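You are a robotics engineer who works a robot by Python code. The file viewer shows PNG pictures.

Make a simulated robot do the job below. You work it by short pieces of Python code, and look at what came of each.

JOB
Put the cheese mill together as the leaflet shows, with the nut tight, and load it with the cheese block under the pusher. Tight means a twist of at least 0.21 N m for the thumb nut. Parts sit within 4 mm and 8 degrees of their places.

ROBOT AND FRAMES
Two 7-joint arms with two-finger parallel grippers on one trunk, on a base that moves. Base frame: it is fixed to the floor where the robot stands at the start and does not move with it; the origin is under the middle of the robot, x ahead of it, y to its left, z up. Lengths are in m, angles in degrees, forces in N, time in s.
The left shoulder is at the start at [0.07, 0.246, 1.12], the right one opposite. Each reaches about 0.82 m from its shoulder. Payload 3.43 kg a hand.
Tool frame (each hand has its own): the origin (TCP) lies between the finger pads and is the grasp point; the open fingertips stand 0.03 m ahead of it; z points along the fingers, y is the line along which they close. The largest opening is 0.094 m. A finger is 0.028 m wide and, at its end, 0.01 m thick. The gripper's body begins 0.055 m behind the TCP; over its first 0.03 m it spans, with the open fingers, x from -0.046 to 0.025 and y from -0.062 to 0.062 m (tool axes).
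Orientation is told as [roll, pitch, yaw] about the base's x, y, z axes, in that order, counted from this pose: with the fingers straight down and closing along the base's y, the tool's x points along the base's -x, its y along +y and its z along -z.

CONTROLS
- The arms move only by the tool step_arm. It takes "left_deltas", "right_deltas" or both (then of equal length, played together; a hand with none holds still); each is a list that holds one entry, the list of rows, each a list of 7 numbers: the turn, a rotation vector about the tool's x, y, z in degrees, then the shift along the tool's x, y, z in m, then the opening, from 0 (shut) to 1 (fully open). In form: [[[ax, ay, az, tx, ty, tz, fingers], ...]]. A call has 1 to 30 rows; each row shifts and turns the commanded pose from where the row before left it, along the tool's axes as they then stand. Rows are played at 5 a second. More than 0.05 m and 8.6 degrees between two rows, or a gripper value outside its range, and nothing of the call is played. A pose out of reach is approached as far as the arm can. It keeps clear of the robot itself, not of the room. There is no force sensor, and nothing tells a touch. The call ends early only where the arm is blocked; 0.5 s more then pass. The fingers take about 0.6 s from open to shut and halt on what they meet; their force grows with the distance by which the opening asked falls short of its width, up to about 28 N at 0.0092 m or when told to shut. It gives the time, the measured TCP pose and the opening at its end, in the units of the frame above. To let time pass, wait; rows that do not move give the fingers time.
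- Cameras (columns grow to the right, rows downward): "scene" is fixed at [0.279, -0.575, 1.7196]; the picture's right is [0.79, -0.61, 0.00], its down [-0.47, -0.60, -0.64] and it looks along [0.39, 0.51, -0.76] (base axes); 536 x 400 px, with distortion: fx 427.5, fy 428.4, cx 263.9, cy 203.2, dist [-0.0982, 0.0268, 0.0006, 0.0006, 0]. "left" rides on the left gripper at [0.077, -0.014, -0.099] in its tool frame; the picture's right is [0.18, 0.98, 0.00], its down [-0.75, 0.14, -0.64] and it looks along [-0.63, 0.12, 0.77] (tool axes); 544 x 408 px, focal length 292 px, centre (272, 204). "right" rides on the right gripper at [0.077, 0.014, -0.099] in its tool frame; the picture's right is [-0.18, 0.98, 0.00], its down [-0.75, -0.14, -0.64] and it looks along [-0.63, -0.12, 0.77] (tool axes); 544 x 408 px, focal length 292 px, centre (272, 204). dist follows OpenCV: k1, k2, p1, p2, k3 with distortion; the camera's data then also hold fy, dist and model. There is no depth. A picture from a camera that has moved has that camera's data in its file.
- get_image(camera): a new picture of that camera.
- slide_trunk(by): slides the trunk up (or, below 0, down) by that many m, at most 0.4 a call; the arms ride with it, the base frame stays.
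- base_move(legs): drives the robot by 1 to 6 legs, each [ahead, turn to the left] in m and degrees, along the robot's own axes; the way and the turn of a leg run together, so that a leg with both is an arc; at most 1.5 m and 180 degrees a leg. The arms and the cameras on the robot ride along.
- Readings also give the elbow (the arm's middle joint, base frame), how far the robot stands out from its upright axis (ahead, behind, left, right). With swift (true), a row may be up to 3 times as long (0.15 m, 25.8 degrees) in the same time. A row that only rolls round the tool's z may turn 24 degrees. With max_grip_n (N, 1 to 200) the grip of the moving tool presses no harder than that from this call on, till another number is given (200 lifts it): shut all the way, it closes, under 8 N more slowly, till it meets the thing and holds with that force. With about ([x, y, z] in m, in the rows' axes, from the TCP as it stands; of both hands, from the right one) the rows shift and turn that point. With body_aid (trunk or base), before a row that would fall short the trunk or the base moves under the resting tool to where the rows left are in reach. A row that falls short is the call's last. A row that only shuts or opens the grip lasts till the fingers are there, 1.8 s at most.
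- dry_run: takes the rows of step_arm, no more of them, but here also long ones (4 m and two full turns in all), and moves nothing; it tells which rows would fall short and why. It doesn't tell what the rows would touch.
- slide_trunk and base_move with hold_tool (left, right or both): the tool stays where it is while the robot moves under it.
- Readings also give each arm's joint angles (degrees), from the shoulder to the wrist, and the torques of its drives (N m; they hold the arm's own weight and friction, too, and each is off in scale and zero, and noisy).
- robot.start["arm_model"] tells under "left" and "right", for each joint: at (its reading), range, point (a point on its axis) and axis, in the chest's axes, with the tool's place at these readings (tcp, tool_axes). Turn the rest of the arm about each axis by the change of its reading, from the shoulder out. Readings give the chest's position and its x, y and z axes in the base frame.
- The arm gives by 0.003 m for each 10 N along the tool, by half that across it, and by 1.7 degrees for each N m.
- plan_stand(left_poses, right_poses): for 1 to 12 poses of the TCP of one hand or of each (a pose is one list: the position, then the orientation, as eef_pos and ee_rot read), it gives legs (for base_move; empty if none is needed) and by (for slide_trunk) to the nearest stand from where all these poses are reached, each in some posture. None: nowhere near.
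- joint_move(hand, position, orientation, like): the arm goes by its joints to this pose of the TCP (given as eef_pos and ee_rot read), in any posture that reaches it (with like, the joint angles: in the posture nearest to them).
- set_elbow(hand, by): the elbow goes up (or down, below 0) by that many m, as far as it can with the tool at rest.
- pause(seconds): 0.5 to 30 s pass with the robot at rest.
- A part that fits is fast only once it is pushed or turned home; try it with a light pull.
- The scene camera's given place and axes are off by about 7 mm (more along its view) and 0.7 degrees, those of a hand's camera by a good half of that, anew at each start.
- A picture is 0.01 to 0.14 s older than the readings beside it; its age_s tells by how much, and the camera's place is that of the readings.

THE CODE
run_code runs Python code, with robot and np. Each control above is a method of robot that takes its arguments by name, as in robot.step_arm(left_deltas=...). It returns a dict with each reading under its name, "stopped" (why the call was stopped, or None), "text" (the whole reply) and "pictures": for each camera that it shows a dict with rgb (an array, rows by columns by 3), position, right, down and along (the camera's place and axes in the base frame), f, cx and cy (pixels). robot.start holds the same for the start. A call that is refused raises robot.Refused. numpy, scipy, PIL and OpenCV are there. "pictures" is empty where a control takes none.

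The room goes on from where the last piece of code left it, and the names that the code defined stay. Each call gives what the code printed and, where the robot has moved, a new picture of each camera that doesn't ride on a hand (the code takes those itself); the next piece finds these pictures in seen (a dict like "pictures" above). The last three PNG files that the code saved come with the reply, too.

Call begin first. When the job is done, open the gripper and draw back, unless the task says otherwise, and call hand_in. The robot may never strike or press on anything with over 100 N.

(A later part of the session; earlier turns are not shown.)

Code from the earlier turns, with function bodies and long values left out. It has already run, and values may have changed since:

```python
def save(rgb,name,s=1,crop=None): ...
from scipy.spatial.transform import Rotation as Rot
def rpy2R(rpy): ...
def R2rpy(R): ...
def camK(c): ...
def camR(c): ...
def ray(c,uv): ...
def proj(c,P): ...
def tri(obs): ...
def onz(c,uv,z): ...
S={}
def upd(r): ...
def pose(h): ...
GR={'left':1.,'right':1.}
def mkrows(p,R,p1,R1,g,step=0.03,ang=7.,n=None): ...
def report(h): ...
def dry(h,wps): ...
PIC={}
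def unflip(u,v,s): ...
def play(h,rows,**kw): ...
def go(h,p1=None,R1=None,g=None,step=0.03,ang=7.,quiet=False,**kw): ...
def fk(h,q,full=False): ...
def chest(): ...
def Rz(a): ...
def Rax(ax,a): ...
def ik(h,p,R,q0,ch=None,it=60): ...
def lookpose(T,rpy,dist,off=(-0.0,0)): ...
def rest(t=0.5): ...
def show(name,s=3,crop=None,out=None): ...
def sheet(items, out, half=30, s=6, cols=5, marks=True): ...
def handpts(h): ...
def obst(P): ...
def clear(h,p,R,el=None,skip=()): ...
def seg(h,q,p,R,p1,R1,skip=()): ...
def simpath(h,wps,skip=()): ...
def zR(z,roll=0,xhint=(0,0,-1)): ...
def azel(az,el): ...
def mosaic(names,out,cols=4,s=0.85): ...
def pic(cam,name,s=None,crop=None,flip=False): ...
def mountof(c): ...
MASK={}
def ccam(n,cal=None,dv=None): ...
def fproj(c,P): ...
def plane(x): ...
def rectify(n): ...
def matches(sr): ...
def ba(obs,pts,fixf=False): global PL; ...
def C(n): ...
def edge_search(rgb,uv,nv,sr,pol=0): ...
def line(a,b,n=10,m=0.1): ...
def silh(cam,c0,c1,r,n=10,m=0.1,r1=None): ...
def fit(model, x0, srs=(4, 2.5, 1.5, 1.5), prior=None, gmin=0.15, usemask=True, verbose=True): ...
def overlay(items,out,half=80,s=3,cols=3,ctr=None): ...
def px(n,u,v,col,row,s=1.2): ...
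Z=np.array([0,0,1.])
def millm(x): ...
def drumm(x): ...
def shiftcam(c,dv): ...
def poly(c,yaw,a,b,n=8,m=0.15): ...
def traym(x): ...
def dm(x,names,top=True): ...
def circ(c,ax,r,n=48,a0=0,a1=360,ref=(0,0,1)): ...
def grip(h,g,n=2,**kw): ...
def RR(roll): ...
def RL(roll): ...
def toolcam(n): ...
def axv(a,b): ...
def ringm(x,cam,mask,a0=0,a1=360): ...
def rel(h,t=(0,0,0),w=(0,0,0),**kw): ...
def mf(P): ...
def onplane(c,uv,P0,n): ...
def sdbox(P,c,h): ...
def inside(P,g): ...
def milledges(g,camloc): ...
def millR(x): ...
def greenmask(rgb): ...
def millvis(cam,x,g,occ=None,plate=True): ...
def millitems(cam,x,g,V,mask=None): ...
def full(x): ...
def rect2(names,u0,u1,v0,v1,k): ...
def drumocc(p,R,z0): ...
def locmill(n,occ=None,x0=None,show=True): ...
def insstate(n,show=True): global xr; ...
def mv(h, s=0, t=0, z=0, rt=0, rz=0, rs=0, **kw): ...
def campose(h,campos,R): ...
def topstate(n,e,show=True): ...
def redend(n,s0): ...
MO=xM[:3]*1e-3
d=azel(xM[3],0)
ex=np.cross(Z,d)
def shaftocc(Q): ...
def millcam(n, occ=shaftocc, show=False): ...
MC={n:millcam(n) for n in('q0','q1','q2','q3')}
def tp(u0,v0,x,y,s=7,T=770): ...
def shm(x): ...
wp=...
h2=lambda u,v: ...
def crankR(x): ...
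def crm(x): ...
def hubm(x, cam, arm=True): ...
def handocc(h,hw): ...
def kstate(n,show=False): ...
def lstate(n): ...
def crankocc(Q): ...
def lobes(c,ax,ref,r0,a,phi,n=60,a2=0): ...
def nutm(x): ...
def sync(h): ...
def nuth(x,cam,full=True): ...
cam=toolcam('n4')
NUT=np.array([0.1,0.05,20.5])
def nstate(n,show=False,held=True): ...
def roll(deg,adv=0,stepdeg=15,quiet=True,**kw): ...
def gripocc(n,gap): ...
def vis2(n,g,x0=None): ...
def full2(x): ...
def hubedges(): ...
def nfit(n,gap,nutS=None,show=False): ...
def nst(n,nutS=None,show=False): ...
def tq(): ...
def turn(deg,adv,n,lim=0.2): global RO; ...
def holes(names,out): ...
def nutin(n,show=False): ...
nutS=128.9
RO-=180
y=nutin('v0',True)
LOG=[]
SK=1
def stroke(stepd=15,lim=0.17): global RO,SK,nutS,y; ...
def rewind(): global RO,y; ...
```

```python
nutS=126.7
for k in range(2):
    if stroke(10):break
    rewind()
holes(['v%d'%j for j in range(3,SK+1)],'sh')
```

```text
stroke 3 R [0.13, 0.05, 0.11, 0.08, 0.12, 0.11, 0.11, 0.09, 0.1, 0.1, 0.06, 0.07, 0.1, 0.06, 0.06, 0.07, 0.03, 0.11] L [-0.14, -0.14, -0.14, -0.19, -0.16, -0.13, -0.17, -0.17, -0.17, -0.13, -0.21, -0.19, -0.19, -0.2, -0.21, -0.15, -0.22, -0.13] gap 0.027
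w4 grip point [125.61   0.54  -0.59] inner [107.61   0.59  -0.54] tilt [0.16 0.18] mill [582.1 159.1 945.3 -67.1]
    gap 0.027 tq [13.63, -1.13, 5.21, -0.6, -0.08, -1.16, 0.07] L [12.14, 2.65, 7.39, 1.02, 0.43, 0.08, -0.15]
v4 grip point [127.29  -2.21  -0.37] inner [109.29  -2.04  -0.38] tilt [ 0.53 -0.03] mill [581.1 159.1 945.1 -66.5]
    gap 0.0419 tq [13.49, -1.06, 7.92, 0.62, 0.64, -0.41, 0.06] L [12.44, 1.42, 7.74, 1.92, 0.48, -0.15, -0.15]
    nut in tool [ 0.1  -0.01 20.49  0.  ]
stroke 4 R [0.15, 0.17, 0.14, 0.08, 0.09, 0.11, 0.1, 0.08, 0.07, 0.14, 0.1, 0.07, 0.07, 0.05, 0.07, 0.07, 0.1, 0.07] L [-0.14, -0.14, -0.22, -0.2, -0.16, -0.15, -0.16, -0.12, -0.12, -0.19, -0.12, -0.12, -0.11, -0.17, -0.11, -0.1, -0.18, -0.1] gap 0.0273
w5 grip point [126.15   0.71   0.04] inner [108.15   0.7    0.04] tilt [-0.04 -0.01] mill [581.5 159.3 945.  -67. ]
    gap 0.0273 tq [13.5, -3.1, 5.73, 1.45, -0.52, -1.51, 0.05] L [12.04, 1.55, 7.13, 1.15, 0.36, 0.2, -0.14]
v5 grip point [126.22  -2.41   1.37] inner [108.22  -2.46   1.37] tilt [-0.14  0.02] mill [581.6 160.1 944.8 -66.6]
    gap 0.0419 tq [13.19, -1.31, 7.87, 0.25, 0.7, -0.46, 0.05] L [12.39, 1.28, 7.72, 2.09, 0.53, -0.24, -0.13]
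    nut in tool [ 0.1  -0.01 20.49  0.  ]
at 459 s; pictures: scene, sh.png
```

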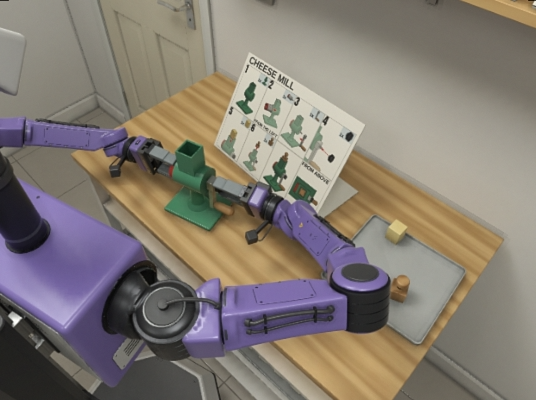

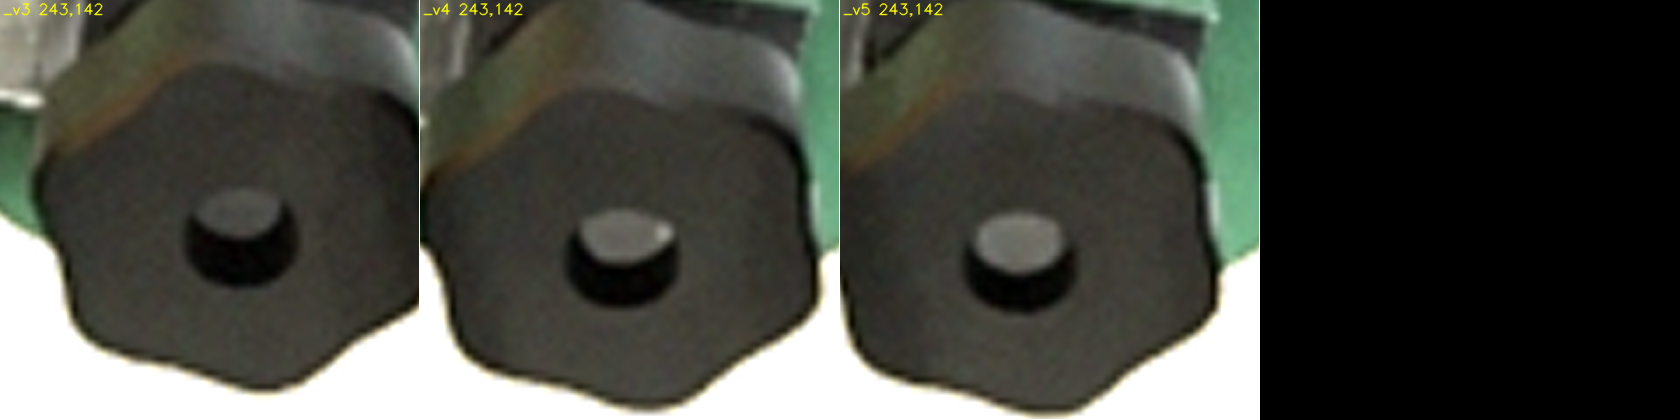

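```python
def centre(n,tries=3):
    global y
    for k in range(tries):
        o,i,Rt=nst(n,nutS);e=np.array([nutS,-0.2,-0.8])-o
        if abs(e[1:]).max()<0.7 and abs(e[0])<1.2:break
        mv('right',*(0.75*np.clip(e,-3,3)),quiet=True)
    y=np.r_[0,0,20.3,0]
nutS=124.9;centre('v5')
def rewind():
    global RO,y
    GR['right']=0.45;play('right',[[0,0,0,0,0,0,0.45]]*2);roll(-180,stepdeg=22.5);RO-=180;mv('right',0,1.2,0.7,quiet=True);centre('v%d'%SK)
tight=stroke(5,0.15)
if not tight:rewind()
else:nst('x0')
holes(['v5','x0' if tight else 'v%d'%SK],'sh')
```

```text
v5 grip point [126.1   -2.33   1.18] inner [108.1   -2.36   1.19] tilt [-0.07  0.02] mill [581.4 160.  944.9 -66.5]
    gap 0.0419 tq [13.41, -1.12, 7.78, 0.6, 0.57, -0.38, 0.06] L [12.36, 1.24, 7.7, 2.16, 0.51, -0.23, -0.13]
v5 grip point [125.39  -1.25  -0.07] inner [107.39  -1.27  -0.06] tilt [-0.05  0.03] mill [581.9 159.6 944.5 -66.5]
    gap 0.0419 tq [13.69, -0.98, 7.71, 0.7, 0.64, -0.35, 0.1] L [12.37, 1.51, 7.73, 2.1, 0.49, -0.23, -0.13]
v5 grip point [124.64  -0.19  -1.33] inner [106.64  -0.25  -1.31] tilt [-0.19  0.06] mill [581.5 159.4 945.6 -66.6]
    gap 0.0419 tq [13.87, -0.52, 7.72, 0.42, 0.64, -0.4, 0.06] L [12.47, 1.43, 7.76, 2.17, 0.5, -0.22, -0.14]
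stroke 5 R [0.14, 0.14, 0.07, 0.13, 0.11, 0.1, 0.13, 0.09, 0.12, 0.09, 0.12, 0.09, 0.1, 0.07, 0.07, 0.11, 0.07, 0.05, 0.05, 0.12, 0.09, 0.12, 0.08, 0.08, 0.09, 0.1, 0.11, 0.1, 0.07, 0.06, 0.08, 0.07, 0.05, 0.06, 0.04, 0.09] L [-0.16, -0.16, -0.11, -0.18, -0.15, -0.21, -0.19, -0.16, -0.13, -0.15, -0.16, -0.1, -0.1, -0.15, -0.19, -0.13, -0.18, -0.12, -0.19, -0.13, -0.09, -0.12, -0.11, -0.18, -0.14, -0.17, -0.16, -0.14, -0.16, -0.11, -0.21, -0.2, -0.2, -0.11, -0.17, -0.16] gap 0.0268
w6 grip point [123.72   0.35  -1.29] inner [105.72   0.32  -1.27] tilt [-0.07  0.07] mill [581.7 158.9 945.7 -66.9]
    gap 0.0268 tq [14.92, -0.89, 6.17, -1.96, 0.66, -0.48, 0.03] L [12.44, 1.63, 7.67, 2.1, 0.45, -0.32, -0.19]
v6 grip point [124.26   0.78  -0.84] inner [106.26   0.92  -0.8 ] tilt [0.45 0.12] mill [581.4 159.1 946.2 -66.5]
    gap 0.0418 tq [13.63, -0.47, 7.5, 0.68, 0.59, -0.38, 0.1] L [12.41, 1.45, 7.91, 1.96, 0.55, -0.17, -0.15]
v6 grip point [124.37  -0.18  -0.12] inner [106.38  -0.05  -0.13] tilt [ 0.43 -0.  ] mill [581.  158.5 945.8 -66.6]
    gap 0.0418 tq [13.33, -0.38, 7.7, 0.64, 0.63, -0.4, 0.04] L [12.63, 1.41, 7.71, 1.96, 0.56, -0.16, -0.16]
at 493 s; pictures: scene, sh.png
```

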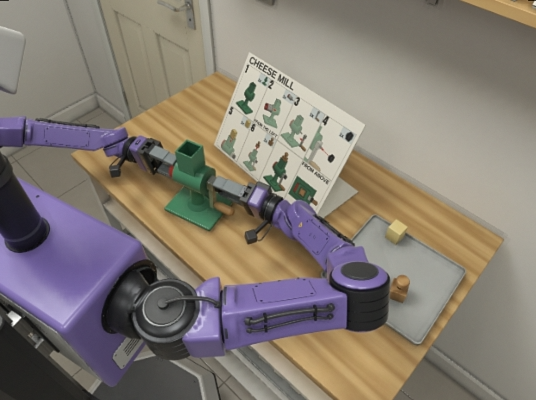

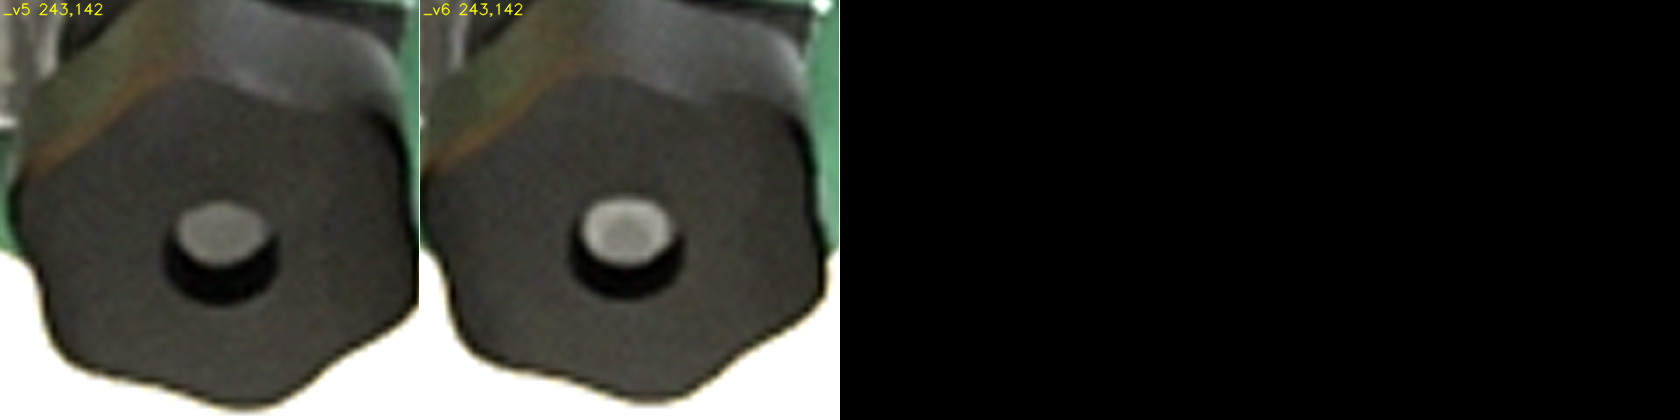

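```python
tight=stroke(5,0.15)
if not tight:rewind()
else:nst('x0')
holes(['v6','x0' if tight else 'v%d'%SK],'sh')
```

```text
stroke 6 R [0.09, 0.15, 0.12, 0.12, 0.04, 0.11, 0.11, 0.09, 0.1, 0.13, 0.13, 0.12, 0.1, 0.11, 0.12, 0.1, 0.11, -0.01, 0.13, 0.07, 0.04, 0.08, 0.14, 0.09, 0.08, 0.04, 0.04, 0.06, 0.07, 0.1, 0.07, 0.07, 0.06, 0.07, 0.02, 0.04] L [-0.14, -0.16, -0.17, -0.18, -0.13, -0.22, -0.18, -0.14, -0.17, -0.15, -0.12, -0.17, -0.18, -0.24, -0.13, -0.2, -0.2, -0.14, -0.16, -0.16, -0.18, -0.13, -0.17, -0.13, -0.25, -0.16, -0.12, -0.22, -0.2, -0.18, -0.16, -0.14, -0.18, -0.17, -0.19, -0.19] gap 0.027
w7 grip point [123.    -0.92  -0.4 ] inner [105.    -1.03  -0.45] tilt [-0.34 -0.15] mill [582.9 158.2 944.2 -67.1]
    gap 0.027 tq [14.9, -1.2, 6.12, -0.61, 0.4, -1.19, 0.07] L [12.12, 2.85, 7.17, 0.91, 0.39, 0.24, -0.15]
v7 grip point [125.3   -0.56   0.98] inner [107.3   -0.61   0.96] tilt [-0.16 -0.07] mill [581.9 159.1 946.4 -66.5]
    gap 0.0419 tq [13.36, -1.05, 7.66, 0.6, 0.59, -0.37, 0.04] L [12.63, 1.57, 7.94, 2.05, 0.59, -0.19, -0.14]
v7 grip point [123.3    0.01  -0.18] inner [105.3   -0.01  -0.23] tilt [-0.07 -0.16] mill [581.5 158.8 945.9 -66.5]
    gap 0.0419 tq [13.84, -0.62, 7.71, 0.5, 0.64, -0.36, 0.05] L [12.5, 1.43, 7.99, 1.93, 0.6, -0.17, -0.13]
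at 524 s; pictures: scene, sh.png
```

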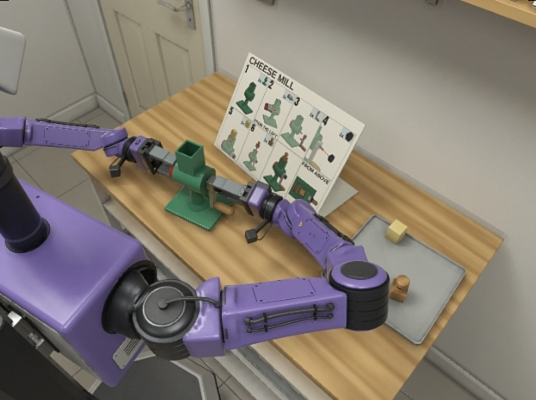

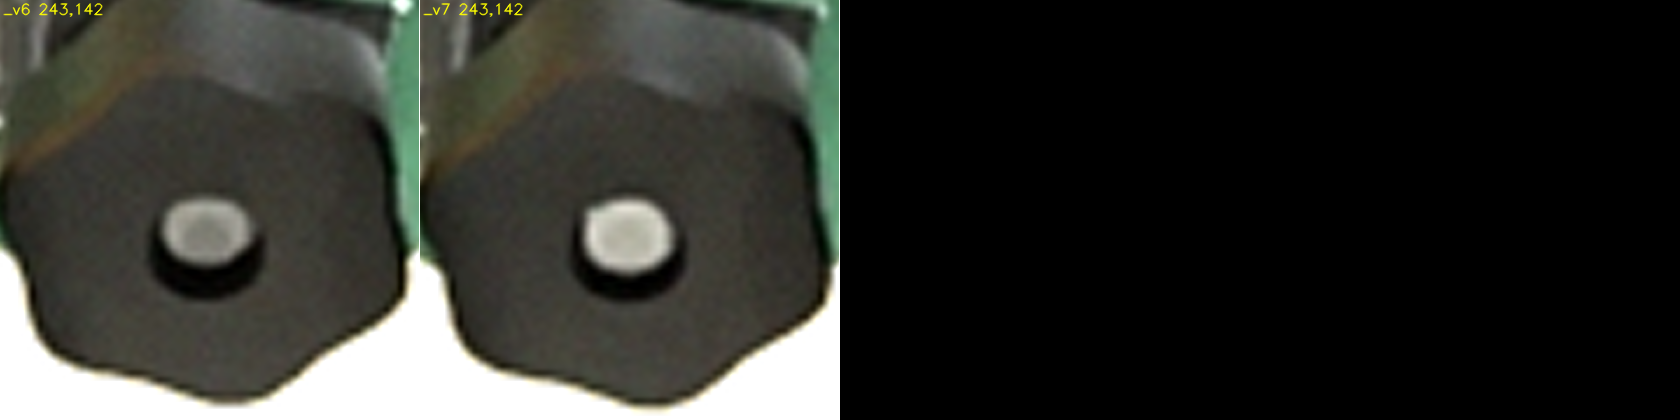

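```python
tight=stroke(5,0.15)
if not tight:rewind()
else:nst('x0')
holes(['v7','x0' if tight else 'v%d'%SK],'sh')
```

```text
stroke 7 R [0.14, 0.14, 0.13, 0.09, 0.08, 0.13, 0.09, 0.08, 0.11, 0.12, 0.08, 0.1, 0.08, 0.14, 0.07, 0.1, 0.07, 0.11, 0.11, 0.07, 0.07, 0.09, 0.1, 0.06, 0.07, 0.08, 0.08, 0.06, 0.11, 0.1, 0.12, 0.17, 0.17, 0.15, 0.17, 0.19] L [-0.18, -0.12, -0.14, -0.15, -0.13, -0.15, -0.17, -0.16, -0.16, -0.19, -0.18, -0.13, -0.18, -0.13, -0.16, -0.17, -0.16, -0.22, -0.11, -0.13, -0.24, -0.19, -0.17, -0.21, -0.12, -0.12, -0.13, -0.14, -0.21, -0.14, -0.23, -0.23, -0.24, -0.22, -0.23, -0.23] gap 0.0269
w8 grip point [122.14  -0.85  -0.71] inner [104.14  -0.77  -0.73] tilt [ 0.24 -0.07] mill [582.9 158.  943.9 -66.9]
    gap 0.0269 tq [15.27, -1.44, 7.07, -1.05, 0.78, -1.05, 0.09] L [12.7, 2.31, 7.93, 1.16, 0.51, 0.09, -0.26]
v8 grip point [124.16  -0.39  -0.17] inner [106.16  -0.22  -0.18] tilt [ 0.54 -0.04] mill [581.7 159.2 945.2 -66.6]
    gap 0.042 tq [13.27, -1.3, 7.35, 0.76, 0.66, -0.41, 0.08] L [12.61, 1.46, 7.88, 1.99, 0.62, -0.2, -0.14]
v8 grip point [122.78  -0.38  -0.47] inner [104.78  -0.2   -0.46] tilt [0.57 0.03] mill [580.6 158.6 946.3 -66.5]
    gap 0.042 tq [13.37, -1.19, 7.74, 0.29, 0.64, -0.39, 0.05] L [12.6, 1.55, 7.95, 1.96, 0.61, -0.16, -0.14]
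at 556 s; pictures: scene, sh.png
```

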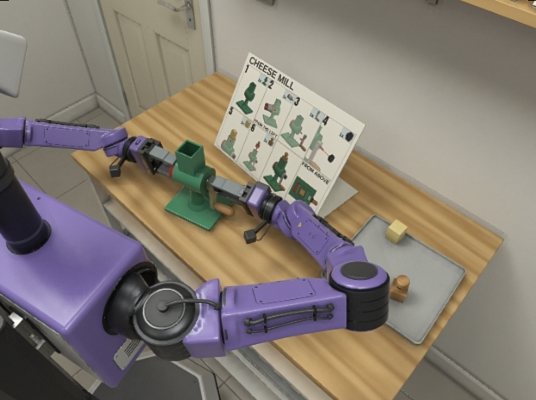

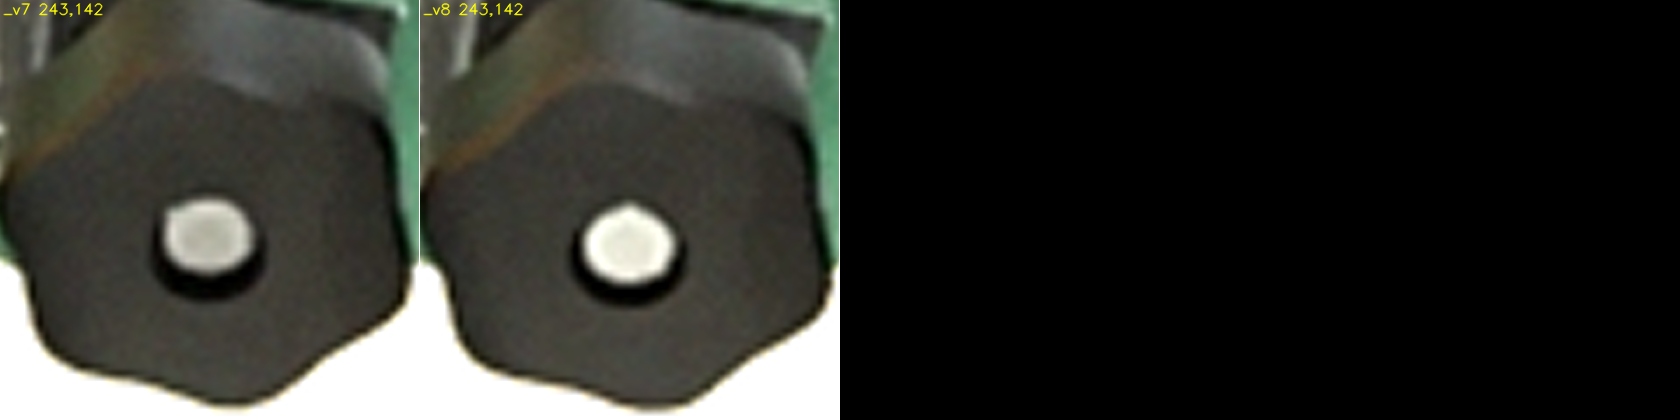

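```python
B=[]
for k in range(8):rest();B.append(tq())
B=np.mean(B,0);print('free baseline R,L',B)
GR['right']=0;play('right',[[0,0,0,0,0,0,0.]]*2,max_grip_n=200)
B2=[]
for k in range(5):rest();B2.append(tq())
print('gripped baseline',np.mean(B2,0),S['right_finger_gap'])
T=[];j70=S['left_joint angles'][6]
while RO<200:
    mv('right',-0.015,0,-0.03,rs=-4,quiet=True);RO+=4;T.append(np.array(tq())-B)
    m=np.mean(T[-3:],0);print(RO,np.round(T[-1],2),'mean3',np.round(m,2),'gap',S['right_finger_gap'],'left j7',S['left_joint angles'][6])
    if (m[0]>0.33 and m[1]<-0.25) or m[0]>0.42 or S['right_finger_gap']>0.0285:break
H_=[]
for k in range(6):rest();H_.append(np.array(tq())-B)
print('held',np.mean(H_,0),np.std(H_,0));nst('x1');lstate('L9');show('x1',2)
```

```text
free baseline R,L [ 0.055  -0.1338]
gripped baseline [ 0.07  -0.146] 0.0267
74 [ 0.12 -0.18] mean3 [ 0.12 -0.18] gap 0.0267 left j7 -24.4
78 [ 0.12 -0.12] mean3 [ 0.12 -0.15] gap 0.0267 left j7 -24.4
82 [ 0.16 -0.2 ] mean3 [ 0.14 -0.16] gap 0.0267 left j7 -24.4
86 [ 0.18 -0.13] mean3 [ 0.16 -0.15] gap 0.0267 left j7 -24.4
90 [ 0.16 -0.15] mean3 [ 0.16 -0.16] gap 0.0267 left j7 -24.2
94 [ 0.16 -0.23] mean3 [ 0.16 -0.17] gap 0.0267 left j7 -24.3
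98 [ 0.23 -0.23] mean3 [ 0.18 -0.2 ] gap 0.0267 left j7 -24.1
102 [ 0.22 -0.21] mean3 [ 0.2  -0.22] gap 0.0267 left j7 -24.2
106 [ 0.2  -0.27] mean3 [ 0.21 -0.23] gap 0.0267 left j7 -24.1
110 [ 0.26 -0.2 ] mean3 [ 0.22 -0.22] gap 0.0267 left j7 -24.1
114 [ 0.24 -0.27] mean3 [ 0.23 -0.24] gap 0.0267 left j7 -24.1
118 [ 0.24 -0.31] mean3 [ 0.24 -0.26] gap 0.0267 left j7 -24.2
122 [ 0.24 -0.23] mean3 [ 0.24 -0.27] gap 0.0267 left j7 -24.2
126 [ 0.26 -0.21] mean3 [ 0.24 -0.25] gap 0.0267 left j7 -24.2
130 [ 0.29 -0.22] mean3 [ 0.26 -0.22] gap 0.0267 left j7 -24.1
134 [ 0.3  -0.34] mean3 [ 0.28 -0.25] gap 0.0269 left j7 -24.1
138 [ 0.34 -0.34] mean3 [ 0.31 -0.3 ] gap 0.0269 left j7 -24.1
142 [ 0.32 -0.31] mean3 [ 0.32 -0.33] gap 0.0269 left j7 -24.2
146 [ 0.29 -0.27] mean3 [ 0.32 -0.3 ] gap 0.0269 left j7 -24.3
150 [ 0.32 -0.36] mean3 [ 0.31 -0.31] gap 0.0269 left j7 -24.2
154 [ 0.38 -0.38] mean3 [ 0.33 -0.33] gap 0.0269 left j7 -24.1
held [ 0.24   -0.2579] [0.0439 0.0372]
x1 grip point [120.72   0.05  -0.36] inner [102.72   0.14  -0.53] tilt [ 0.29 -0.57] mill [582.1 157.1 945.2 -66.6]
    gap 0.0269 tq [15.41, -0.72, 8.22, -0.6, 1.1, -0.87, 0.26] L [12.64, 2.01, 7.87, 1.11, 0.4, -0.02, -0.35]
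  LEFT ring in hand [-0.69  0.21 18.95] ring in mill [-14.23  -0.35  -0.43] mill [581.6 159.6 943.3 -67. ] [12.64, 2.01, 7.87, 1.11, 0.4, -0.02, -0.35]
at 581 s; pictures: scene, x1.png
```

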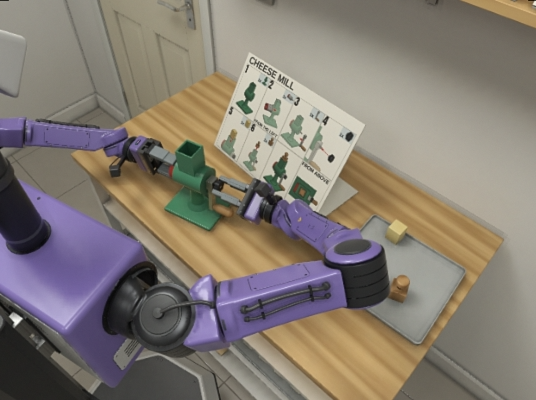

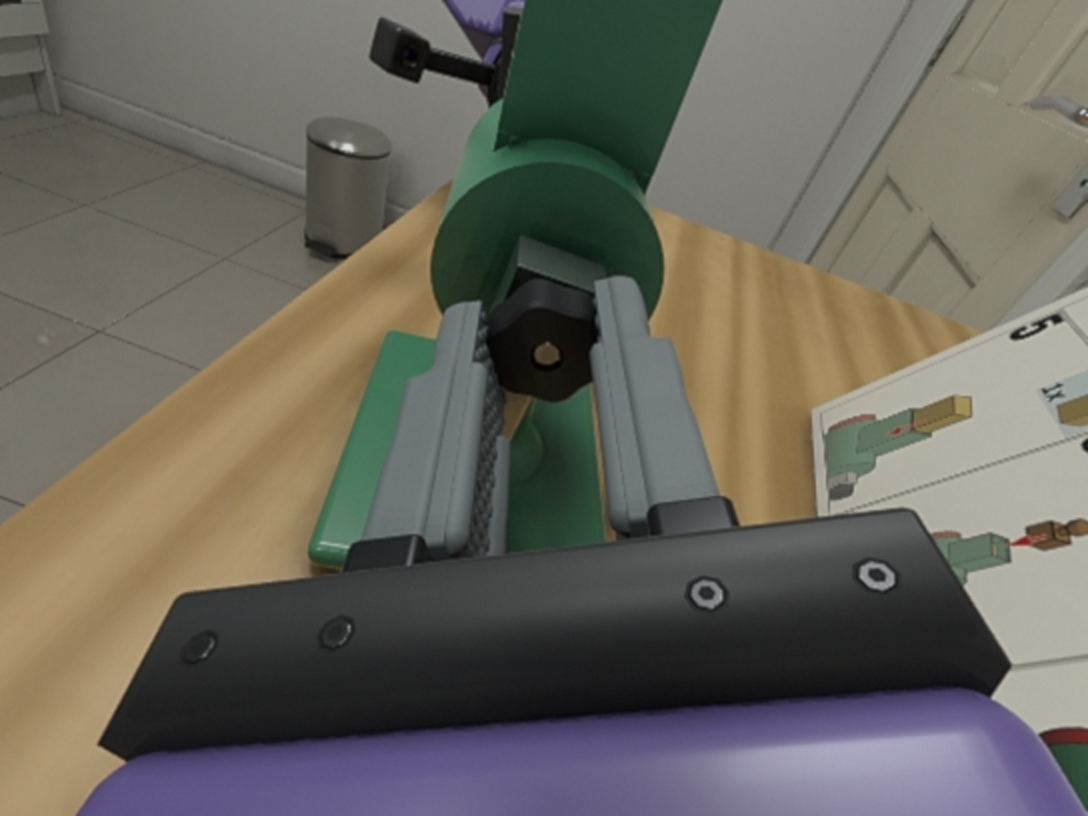

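```python
T=[]
for k in range(4):
    mv('right',0,0,0,rs=-2,quiet=True);RO+=2;T.append(np.array(tq())-B)
print(np.round(T,2),np.mean(T,0))
grip('right',0.45);mv('right',25,step=0.005,quiet=True);go('right',MO+0.185*d,RR(170),step=0.01);rest();pic('right','y0',2)
go('right',MO+0.185*d,RR(90),step=0.01);rest();pic('right','y1',2)
print([np.round(np.array(tq())-B,2) for k in range(3) if rest()]);lstate('L10');
```

```text
[[ 0.32 -0.4 ]
 [ 0.36 -0.44]
 [ 0.36 -0.44]
 [ 0.4  -0.44]] [ 0.365  -0.4262]
right pos [0.6376 0.0272 0.9456] rot [88.8, 71.7, 22.2] gap 0.0419 err mm [ 1.5 -9.1  3.5] deg [ 0.  -0.3  0.2] q [106.8, 51.5, 40.2, 105.5, 53.2, -61.7, 38.6]
right pos [ 0.657  -0.0187  0.9466] rot [89.9, 79.9, 23.1] gap 0.0419 err mm [ 2.5 -7.7  2.4] deg [ 0.  -0.1  0.1] q [110.5, 56.6, 35.2, 103.9, 51.0, -69.4, 52.0]
right pos [ 0.6556 -0.019   0.9472] rot [89.9, -0.3, 23.3] gap 0.0419 err mm [ 1.1 -8.   3. ] deg [ 0.  -0.3  0.2] q [101.3, 62.3, 48.0, 104.2, 40.1, -65.6, -22.5]
[array([ 0.02, -0.02]), array([0.02, 0.  ]), array([ 0.  , -0.01])]
  LEFT ring in hand [-0.67  0.21 18.96] ring in mill [-14.19  -0.3   -0.58] mill [581.6 159.6 943.4 -67. ] [12.6, 1.55, 8.0, 1.98, 0.64, -0.17, -0.14]
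at 592 s; pictures: scene, y0.png, y1.png
```

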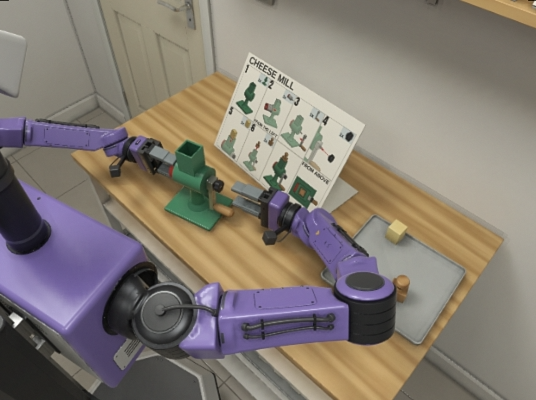

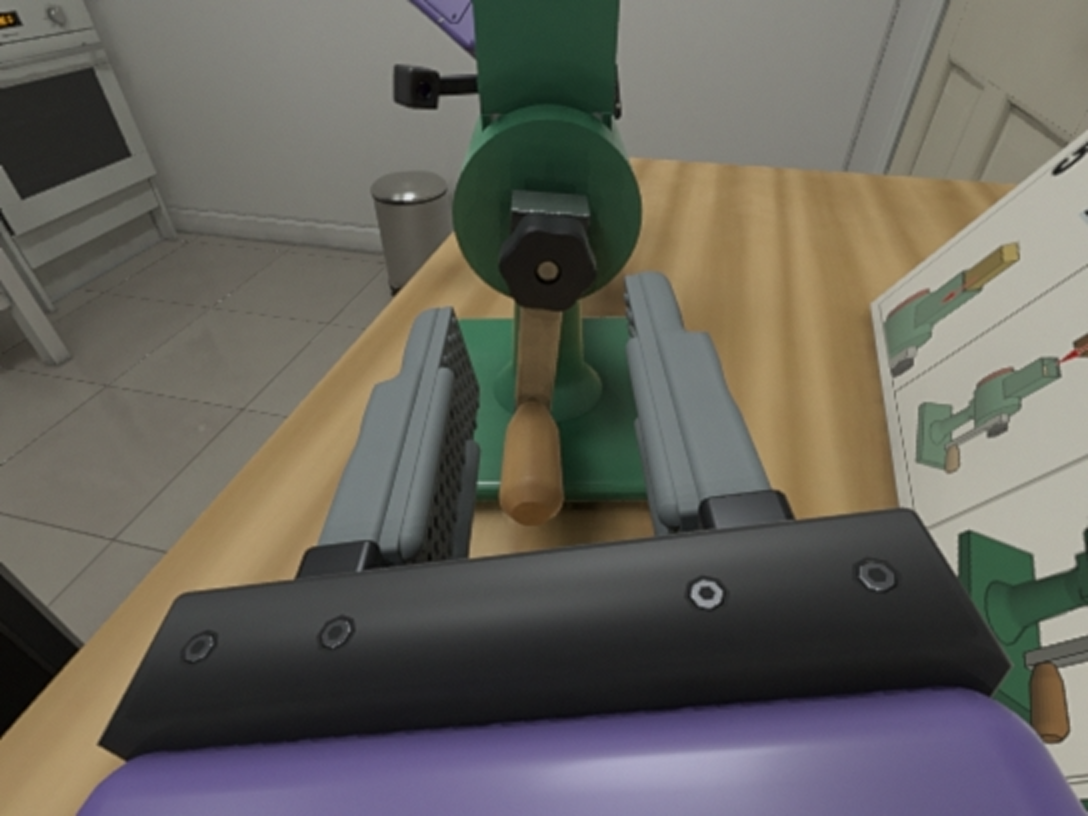

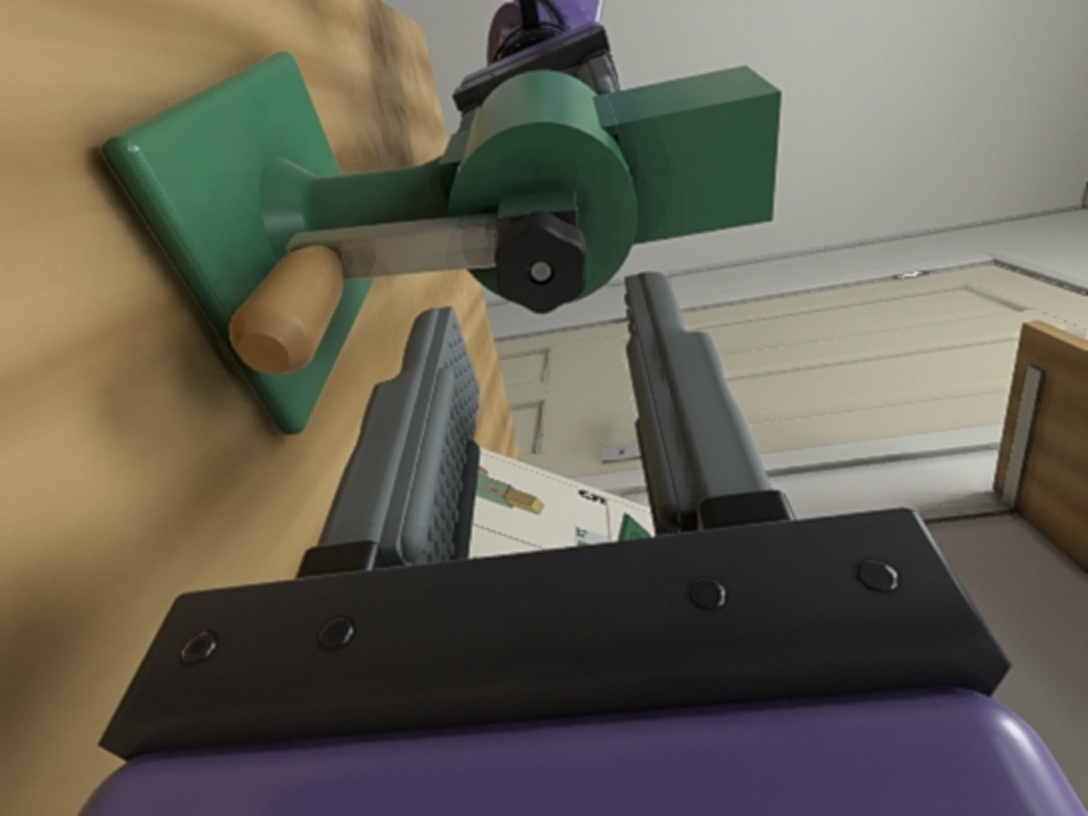

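```python
sync('right');sync('left')
def nutocc(Q):
    q=Q-MO;s=q@d;return crankocc(Q)|((np.hypot(q@ex,q[...,2])<0.018)&(s>0.104)&(s<0.125))|((np.hypot(q@ex+0.005,q[...,2]+0.079)<0.016)&(s>0.09)&(s<0.16))
MC.update({n:millcam(n,nutocc) for n in('y0','y1')})
print('tip',tri([(MC['y0'],h2(548,271)),(MC['y1'],h2(540,271))]))
hP,e=tri([(MC['y0'],h2(530,511)),(MC['y1'],h2(266,352))]);print('handle',hP,e)
a=np.degrees(np.arctan2(hP[1],-hP[2]));print('crank angle',a)
mv('left',rs=-a,ang=1.5)
grip('left',0.78);mv('left',-30,step=0.005,quiet=True);mv('left',-90,step=0.015);rest();pic('left','y2',2);pic('right','y3',2);
```

```text
x [581.4  160.78 944.48 -66.61] 
sd [0.15 0.28 0.1  0.12] n 51 med 0.11
x [581.2  158.26 946.53 -66.44] 
sd [0.09 0.23 0.05 0.07] n 72 med 0.11
tip (array([ 0.1212, -0.0001, -0.001 ]), [array([-0.1, -0.2]), array([-0.1,  0.2])])
handle [ 0.1558 -0.0073 -0.0786] [array([0.1, 0.1]), array([ 0.1, -0.1])]
crank angle -5.276517419309125
left pos [0.5683 0.1877 0.9441] rot [-90.1, -15.1, 23.1] gap 0.0569 err mm [ 0.2 -1.2  1. ] deg [ 0.1  0.2 -0. ] q [75.5, 60.0, 79.3, 104.1, 21.6, -55.1, -29.2]
left pos [0.5681 0.1856 0.9453] rot [-90.7, -15.4, 23.2] gap 0.0728 err mm [ 0.  -3.3  2.2] deg [-0.3 -0.3 -0.1] q [75.1, 59.8, 79.6, 104.1, 22.0, -55.3, -29.8]
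left pos [0.5214 0.2962 0.9421] rot [-90.5, -15.5, 23.3] gap 0.0728 err mm [ 0.4 -3.1 -1. ] deg [-0.1 -0.3  0.1] q [77.1, 71.3, 77.2, 97.6, 26.4, -76.9, -20.8]
at 598 s; pictures: scene, y2.png, y3.png
```

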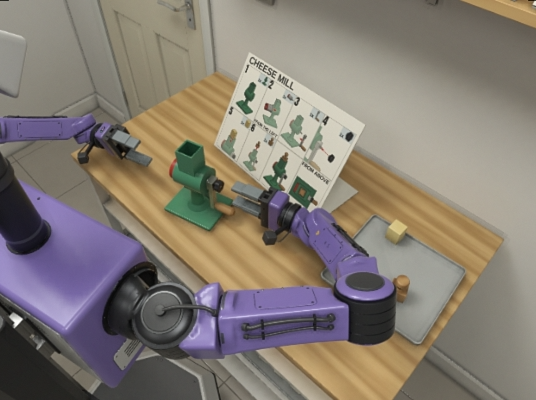

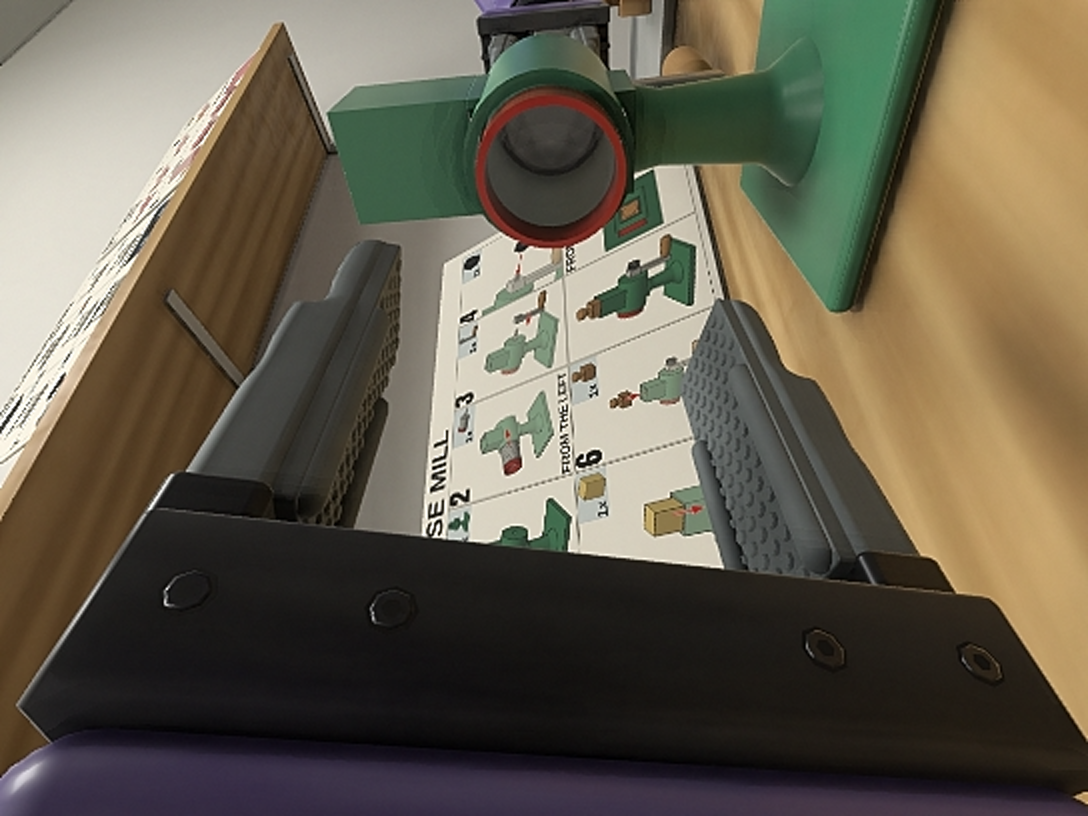

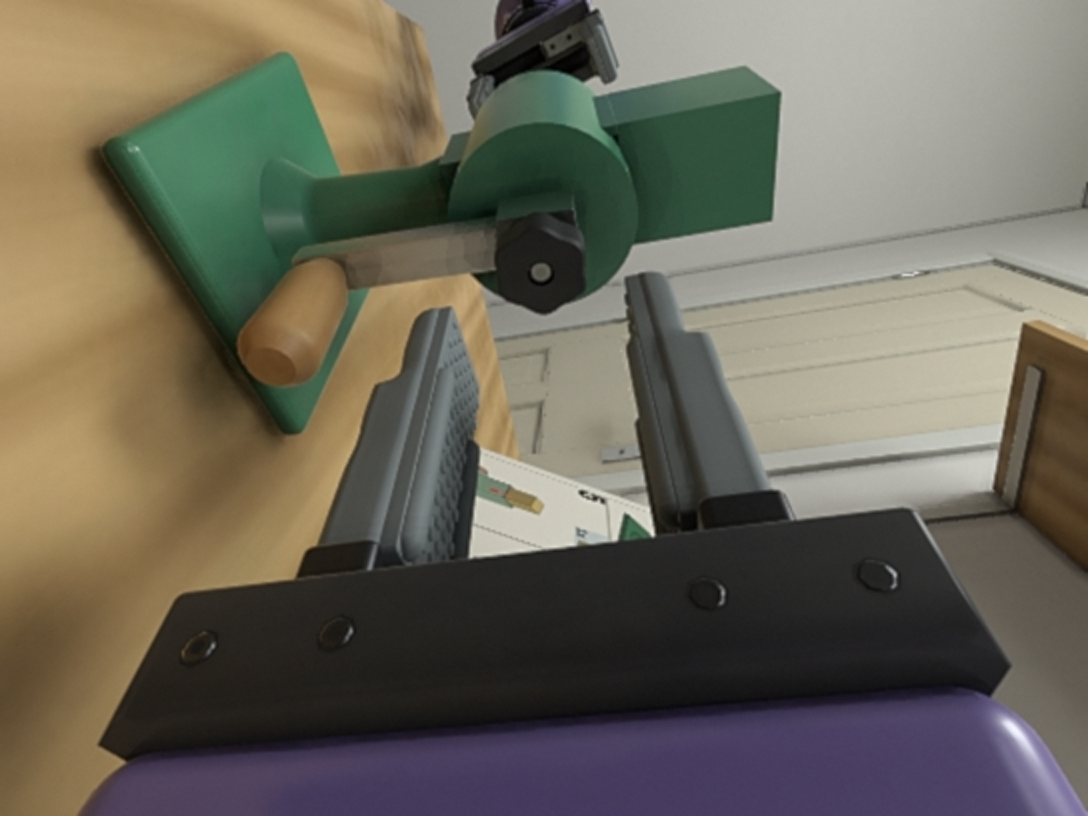

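```python
CT=MO+0.0398*d+0.0898*Z
wl=[(MO-0.15*d+0.1*Z,RL(-140)),lookpose(CT+0.02*Z,zR(azel(-66.8,5),-170),0.16)]
simpath('left',wl)
chs=np.array([0.9405,-0.2742,0.8685]);Rch=rpy2R([0,0,7.3])
wr=[(MO+0.24*d+0.02*Z,RR(90)),wp[1],([0.82,-0.29,1.06],rpy2R([0,0,10])),(chs+Z*0.10,Rch)]
simpath('right',wr+[(chs+Z*0.02,Rch)],skip=('tray',));dry('right',wr+[(chs+Z*0.02,Rch)])
for w in wl:go('left',*w,g=1,quiet=True)
go('right',*wr[0],step=0.015,quiet=True)
for w in wr[1:]:go('right',*w,g=0.62,quiet=True)
rest();sync('right');pic('right','c0',2);pic('left','c0l',2);
```

```text
[0.523 0.297 1.044] [-90.  50.  23.] q [ 95.  76.  73. 104.  25. -74.  57.] err 0.0000 clear 0.052 table jump 10 elbow [0.12 0.47 1.11]
[0.535 0.269 1.068] [-63.  79.  50.] q [103.  74.  70. 108.  18. -67.  92.] err 0.0000 clear 0.084 mill jump 12 elbow [0.13 0.47 1.13]
[ 0.676 -0.062  0.964] [90. -0. 23.] q [106.  68.  46. 102.  38. -73. -14.] err 0.0000 clear 0.051 table jump 4 elbow [ 0.56 -0.46  1.13]
[ 0.688 -0.089  1.064] [55.  8. 17.] q [147.  70.  34. 109.  -0. -73.  43.] err 0.0002 clear 0.091 leaf jump 16 elbow [ 0.53 -0.48  1.2 ]
[ 0.82 -0.29  1.06] [ 0.  0. 10.] q [ 156.   56.   21.   86.  -26. -103.   54.] err 0.0000 clear 0.127 leaf jump 6 elbow [ 0.52 -0.45  1.26]
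[ 0.94  -0.274  0.968] [0. 0. 7.] q [116.  39.  34.  44. -18. -96.  37.] err 0.0002 clear 0.084 leaf jump 12 elbow [ 0.61 -0.34  1.2 ]
[ 0.94  -0.274  0.889] [0. 0. 7.] q [108.  39.  34.  44. -22. -85.  32.] err 0.0001 clear 0.028 table jump 6 elbow [ 0.62 -0.34  1.16]
every row is in reach
at 610 s; pictures: scene, c0.png, c0l.png
```

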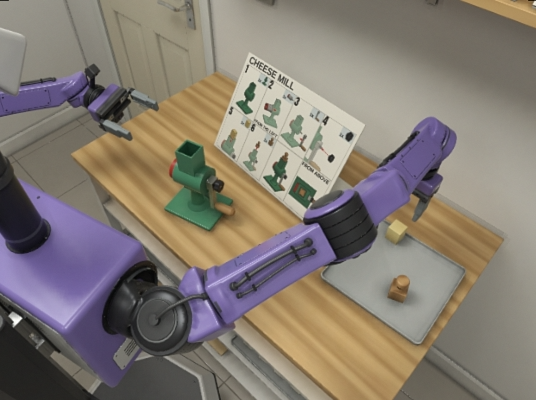

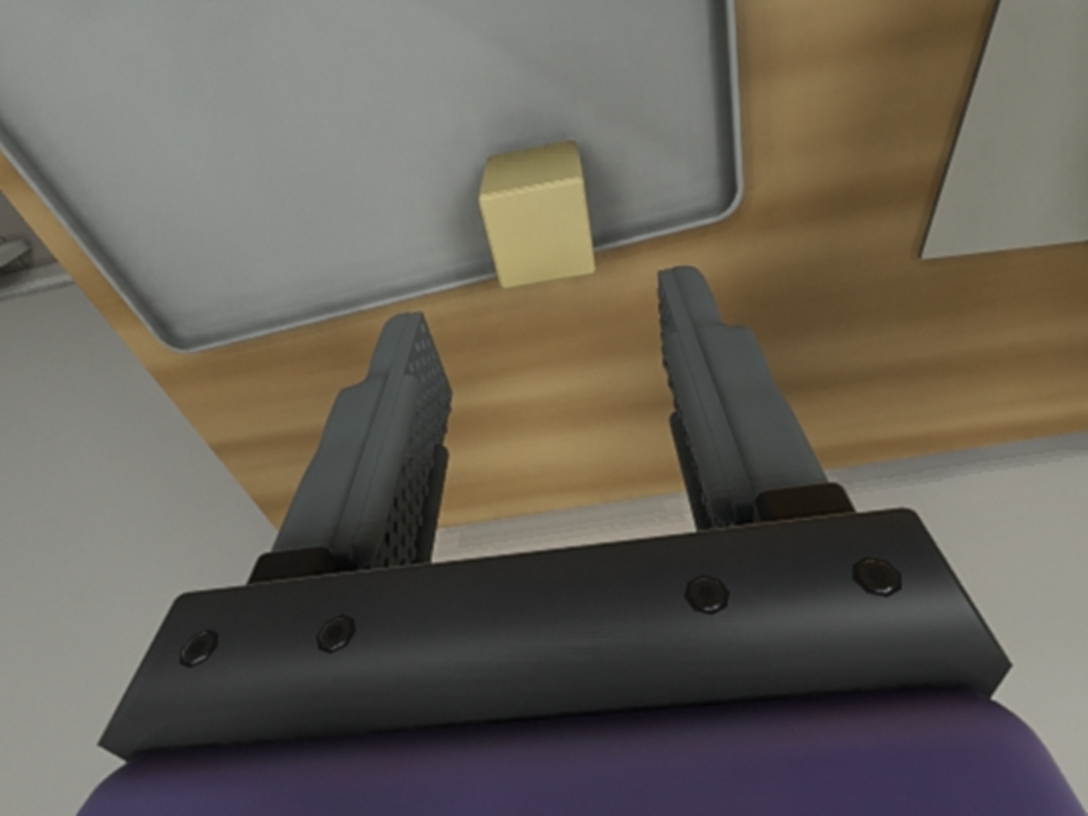

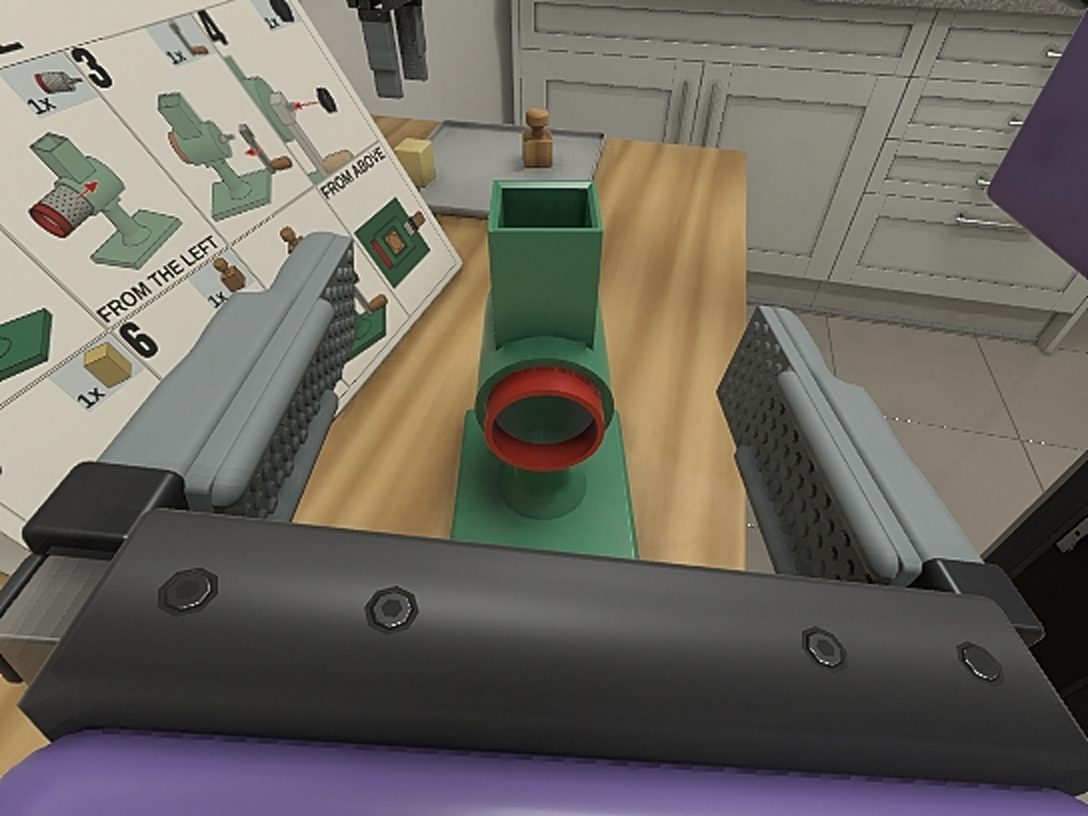

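```python
def boxedges(cam,c,R,a,b,h,m=0.15):
    # c: top centre, R[:,2] up ; returns visible edges
    cl=R.T@(cam['position']-c);out=[];T=lambda P:P@R.T+c
    faces={(0,1):cl[0]>a,(0,-1):cl[0]<-a,(1,1):cl[1]>b,(1,-1):cl[1]<-b}
    out+=[T(P) for P in poly(np.zeros(3),0,a,b,10,m)]
    for sx in(-1,1):
        for sy in(-1,1):
            if faces[0,sx] or faces[1,sy]:out.append(T(line([sx*a,sy*b,0],[sx*a,sy*b,-h],8,m)))
    for s in(-1,1):
        if faces[0,s]:out.append(T(line([s*a,-b,-h],[s*a,b,-h],10,m)))
        if faces[1,s]:out.append(T(line([-a,s*b,-h],[a,s*b,-h],10,m)))
    return out
cn2=['t1','t2','t3','t4','k0','k1','k2','k4','c0'];CC={n:C(n) for n in cn2}
ref={n:len(boxedges(CC[n],chs,Rz(7.3),.018,.018,.045)) for n in cn2}
def chm(x):
    out=[]
    for i,n in enumerate(cn2):
        E=boxedges(CC[n],chs,Rz(7.3),x[4]*1e-3,x[5]*1e-3,x[6]*1e-3);cam=shiftcam(CC[n],x[7+3*i:10+3*i])
        out+=[(cam,MASK['right'],(P-chs)@Rz(x[3]-7.3).T+x[:3]*1e-3) for P in E]
    return out
xch=fit(chm,np.r_[chs*1e3,7.3,17.8,17.8,45,np.zeros(27)],srs=(3,2,1.5,1.2),prior=np.r_[3,3,3,2,0.3,0.3,2,np.ones(27)*0.8]);overlay(chm(xch),'ov',70,2,5)
chs=xch[:3]*1e-3;Rch=rpy2R([0,0,xch[3]])
go('right',chs+Z*0.045,Rch,step=0.015);rest();pic('right','c1')
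def boxh(x,cam,a,b,h,ref0):
    Rb=np.diag([-1.,1,-1]);E=boxedges(cam,ref0*1e-3,Rb,a*1e-3,b*1e-3,h*1e-3);Rr=Rot.from_euler('zxy',x[3:6],degrees=True).as_matrix()
    return [(cam,None,(P-ref0*1e-3)@Rr.T+x[:3]*1e-3) for P in E]
cam=toolcam('c1');r0_=np.array([0,0,45.])
xb=fit(lambda x:boxh(x,cam,*xch[4:7],r0_),[0,0,45,0,0,0],srs=(5,3,2,1.2),prior=np.array([3,3,3,2,.3,.3]));overlay(boxh(xb,cam,*xch[4:7],r0_),'ov2',70,5,1)
```

```text
Traceback (most recent call last):
  File "code89", line 22, in <module>
    xch=fit(chm,np.r_[chs*1e3,7.3,17.8,17.8,45,np.zeros(27)],srs=(3,2,1.5,1.2),prior=np.r_[3,3,3,2,0.3,0.3,2,np.ones(27)*0.8]);overlay(chm(xch),'ov',70,2,5)
  File "code23", line 39, in fit
    s=least_squares(res,x,max_nfev=25);x=s.x
  File "code23", line 36, in res
    r=np.concatenate([((fproj(it[0],it[2])-q)*nv).sum(1)[ok] for it,(q,nv,ok) in zip(model(x),T)]);res.r=r
                        ~~~~~~~~~~~~~~~~~~^~
ValueError: operands could not be broadcast together with shapes (8,2) (10,2)
at 610 s; pictures: none, as the robot has not moved
```

```python
def boxedges(cam,c,R,a,b,h,m=0.15,nom=0.018):
    cl=R.T@(cam['position']-c);out=[];T=lambda P:P@R.T+c
    faces={(0,1):cl[0]>nom+0.008,(0,-1):cl[0]<-nom-0.008,(1,1):cl[1]>nom+0.008,(1,-1):cl[1]<-nom-0.008}
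    out+=[T(P) for P in poly(np.zeros(3),0,a,b,10,m)]
    for sx in(-1,1):
        for sy in(-1,1):
            if faces[0,sx] or faces[1,sy]:out.append(T(line([sx*a,sy*b,0],[sx*a,sy*b,-h],8,m)))
    for s in(-1,1):
        if faces[0,s]:out.append(T(line([s*a,-b,-h],[s*a,b,-h],10,m)))
        if faces[1,s]:out.append(T(line([-a,s*b,-h],[a,s*b,-h],10,m)))
    return out
xch=fit(chm,np.r_[chs*1e3,7.3,17.8,17.8,45,np.zeros(27)],srs=(3,2,1.5,1.2),prior=np.r_[3,3,3,2,0.3,0.3,2,np.ones(27)*0.8]);overlay(chm(xch),'ov',70,2,5)
chs=xch[:3]*1e-3;Rch=rpy2R([0,0,xch[3]])
go('right',chs+Z*0.045,Rch,step=0.015);rest();pic('right','c1')
def boxh(x,cam,a,b,h,ref0):
    Rb=np.diag([-1.,1,-1]);E=boxedges(cam,ref0*1e-3,Rb,a*1e-3,b*1e-3,h*1e-3);Rr=Rot.from_euler('zxy',x[3:6],degrees=True).as_matrix()
    return [(cam,None,(P-ref0*1e-3)@Rr.T+x[:3]*1e-3) for P in E]
cam=toolcam('c1');r0_=np.array([0,0,45.])
xb=fit(lambda x:boxh(x,cam,*xch[4:7],r0_),[0,0,45,0,0,0],srs=(5,3,2,1.2),prior=np.array([3,3,3,2,.3,.3]));overlay(boxh(xb,cam,*xch[4:7],r0_),'ov2',70,5,1)
```

```text
x [ 939.88 -274.77  867.96    7.06   17.76   17.63   44.43   -0.16   -1.25    0.24    0.65    0.64    0.8     0.37    0.56    0.84   -1.66   -0.21   -0.24
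    0.93    0.68   -0.72    0.71   -0.43   -1.41    0.03   -0.44   -0.69   -1.01   -0.27    0.46    0.18    0.75    0.75] 
sd [0.33 0.34 0.49 0.08 0.04 0.05 0.13 0.38 0.34 0.5  0.44 0.31 0.56 0.37 0.38 0.5  0.37 0.44 0.47 0.44 0.46 0.41 0.36 0.29 0.38 0.35 0.29 0.34 0.35 0.29 0.37
 0.3  0.35 0.42] n 617 med 0.19
right pos [ 0.9408 -0.2763  0.9141] rot [-0.1, -0.1, 7.2] gap 0.0581 err mm [ 0.9 -1.5  1.1] deg [-0.1 -0.1  0.1] q [110.7, 39.1, 31.7, 45.1, -20.0, -87.1, 32.8]
x [ 1.43  1.74 45.02  0.38 -0.3  -0.64] 
sd [0.12 0.05 0.23 0.22 0.17 0.11] n 66 med 0.19
at 612 s; pictures: scene, ov.png, ov2.png
```

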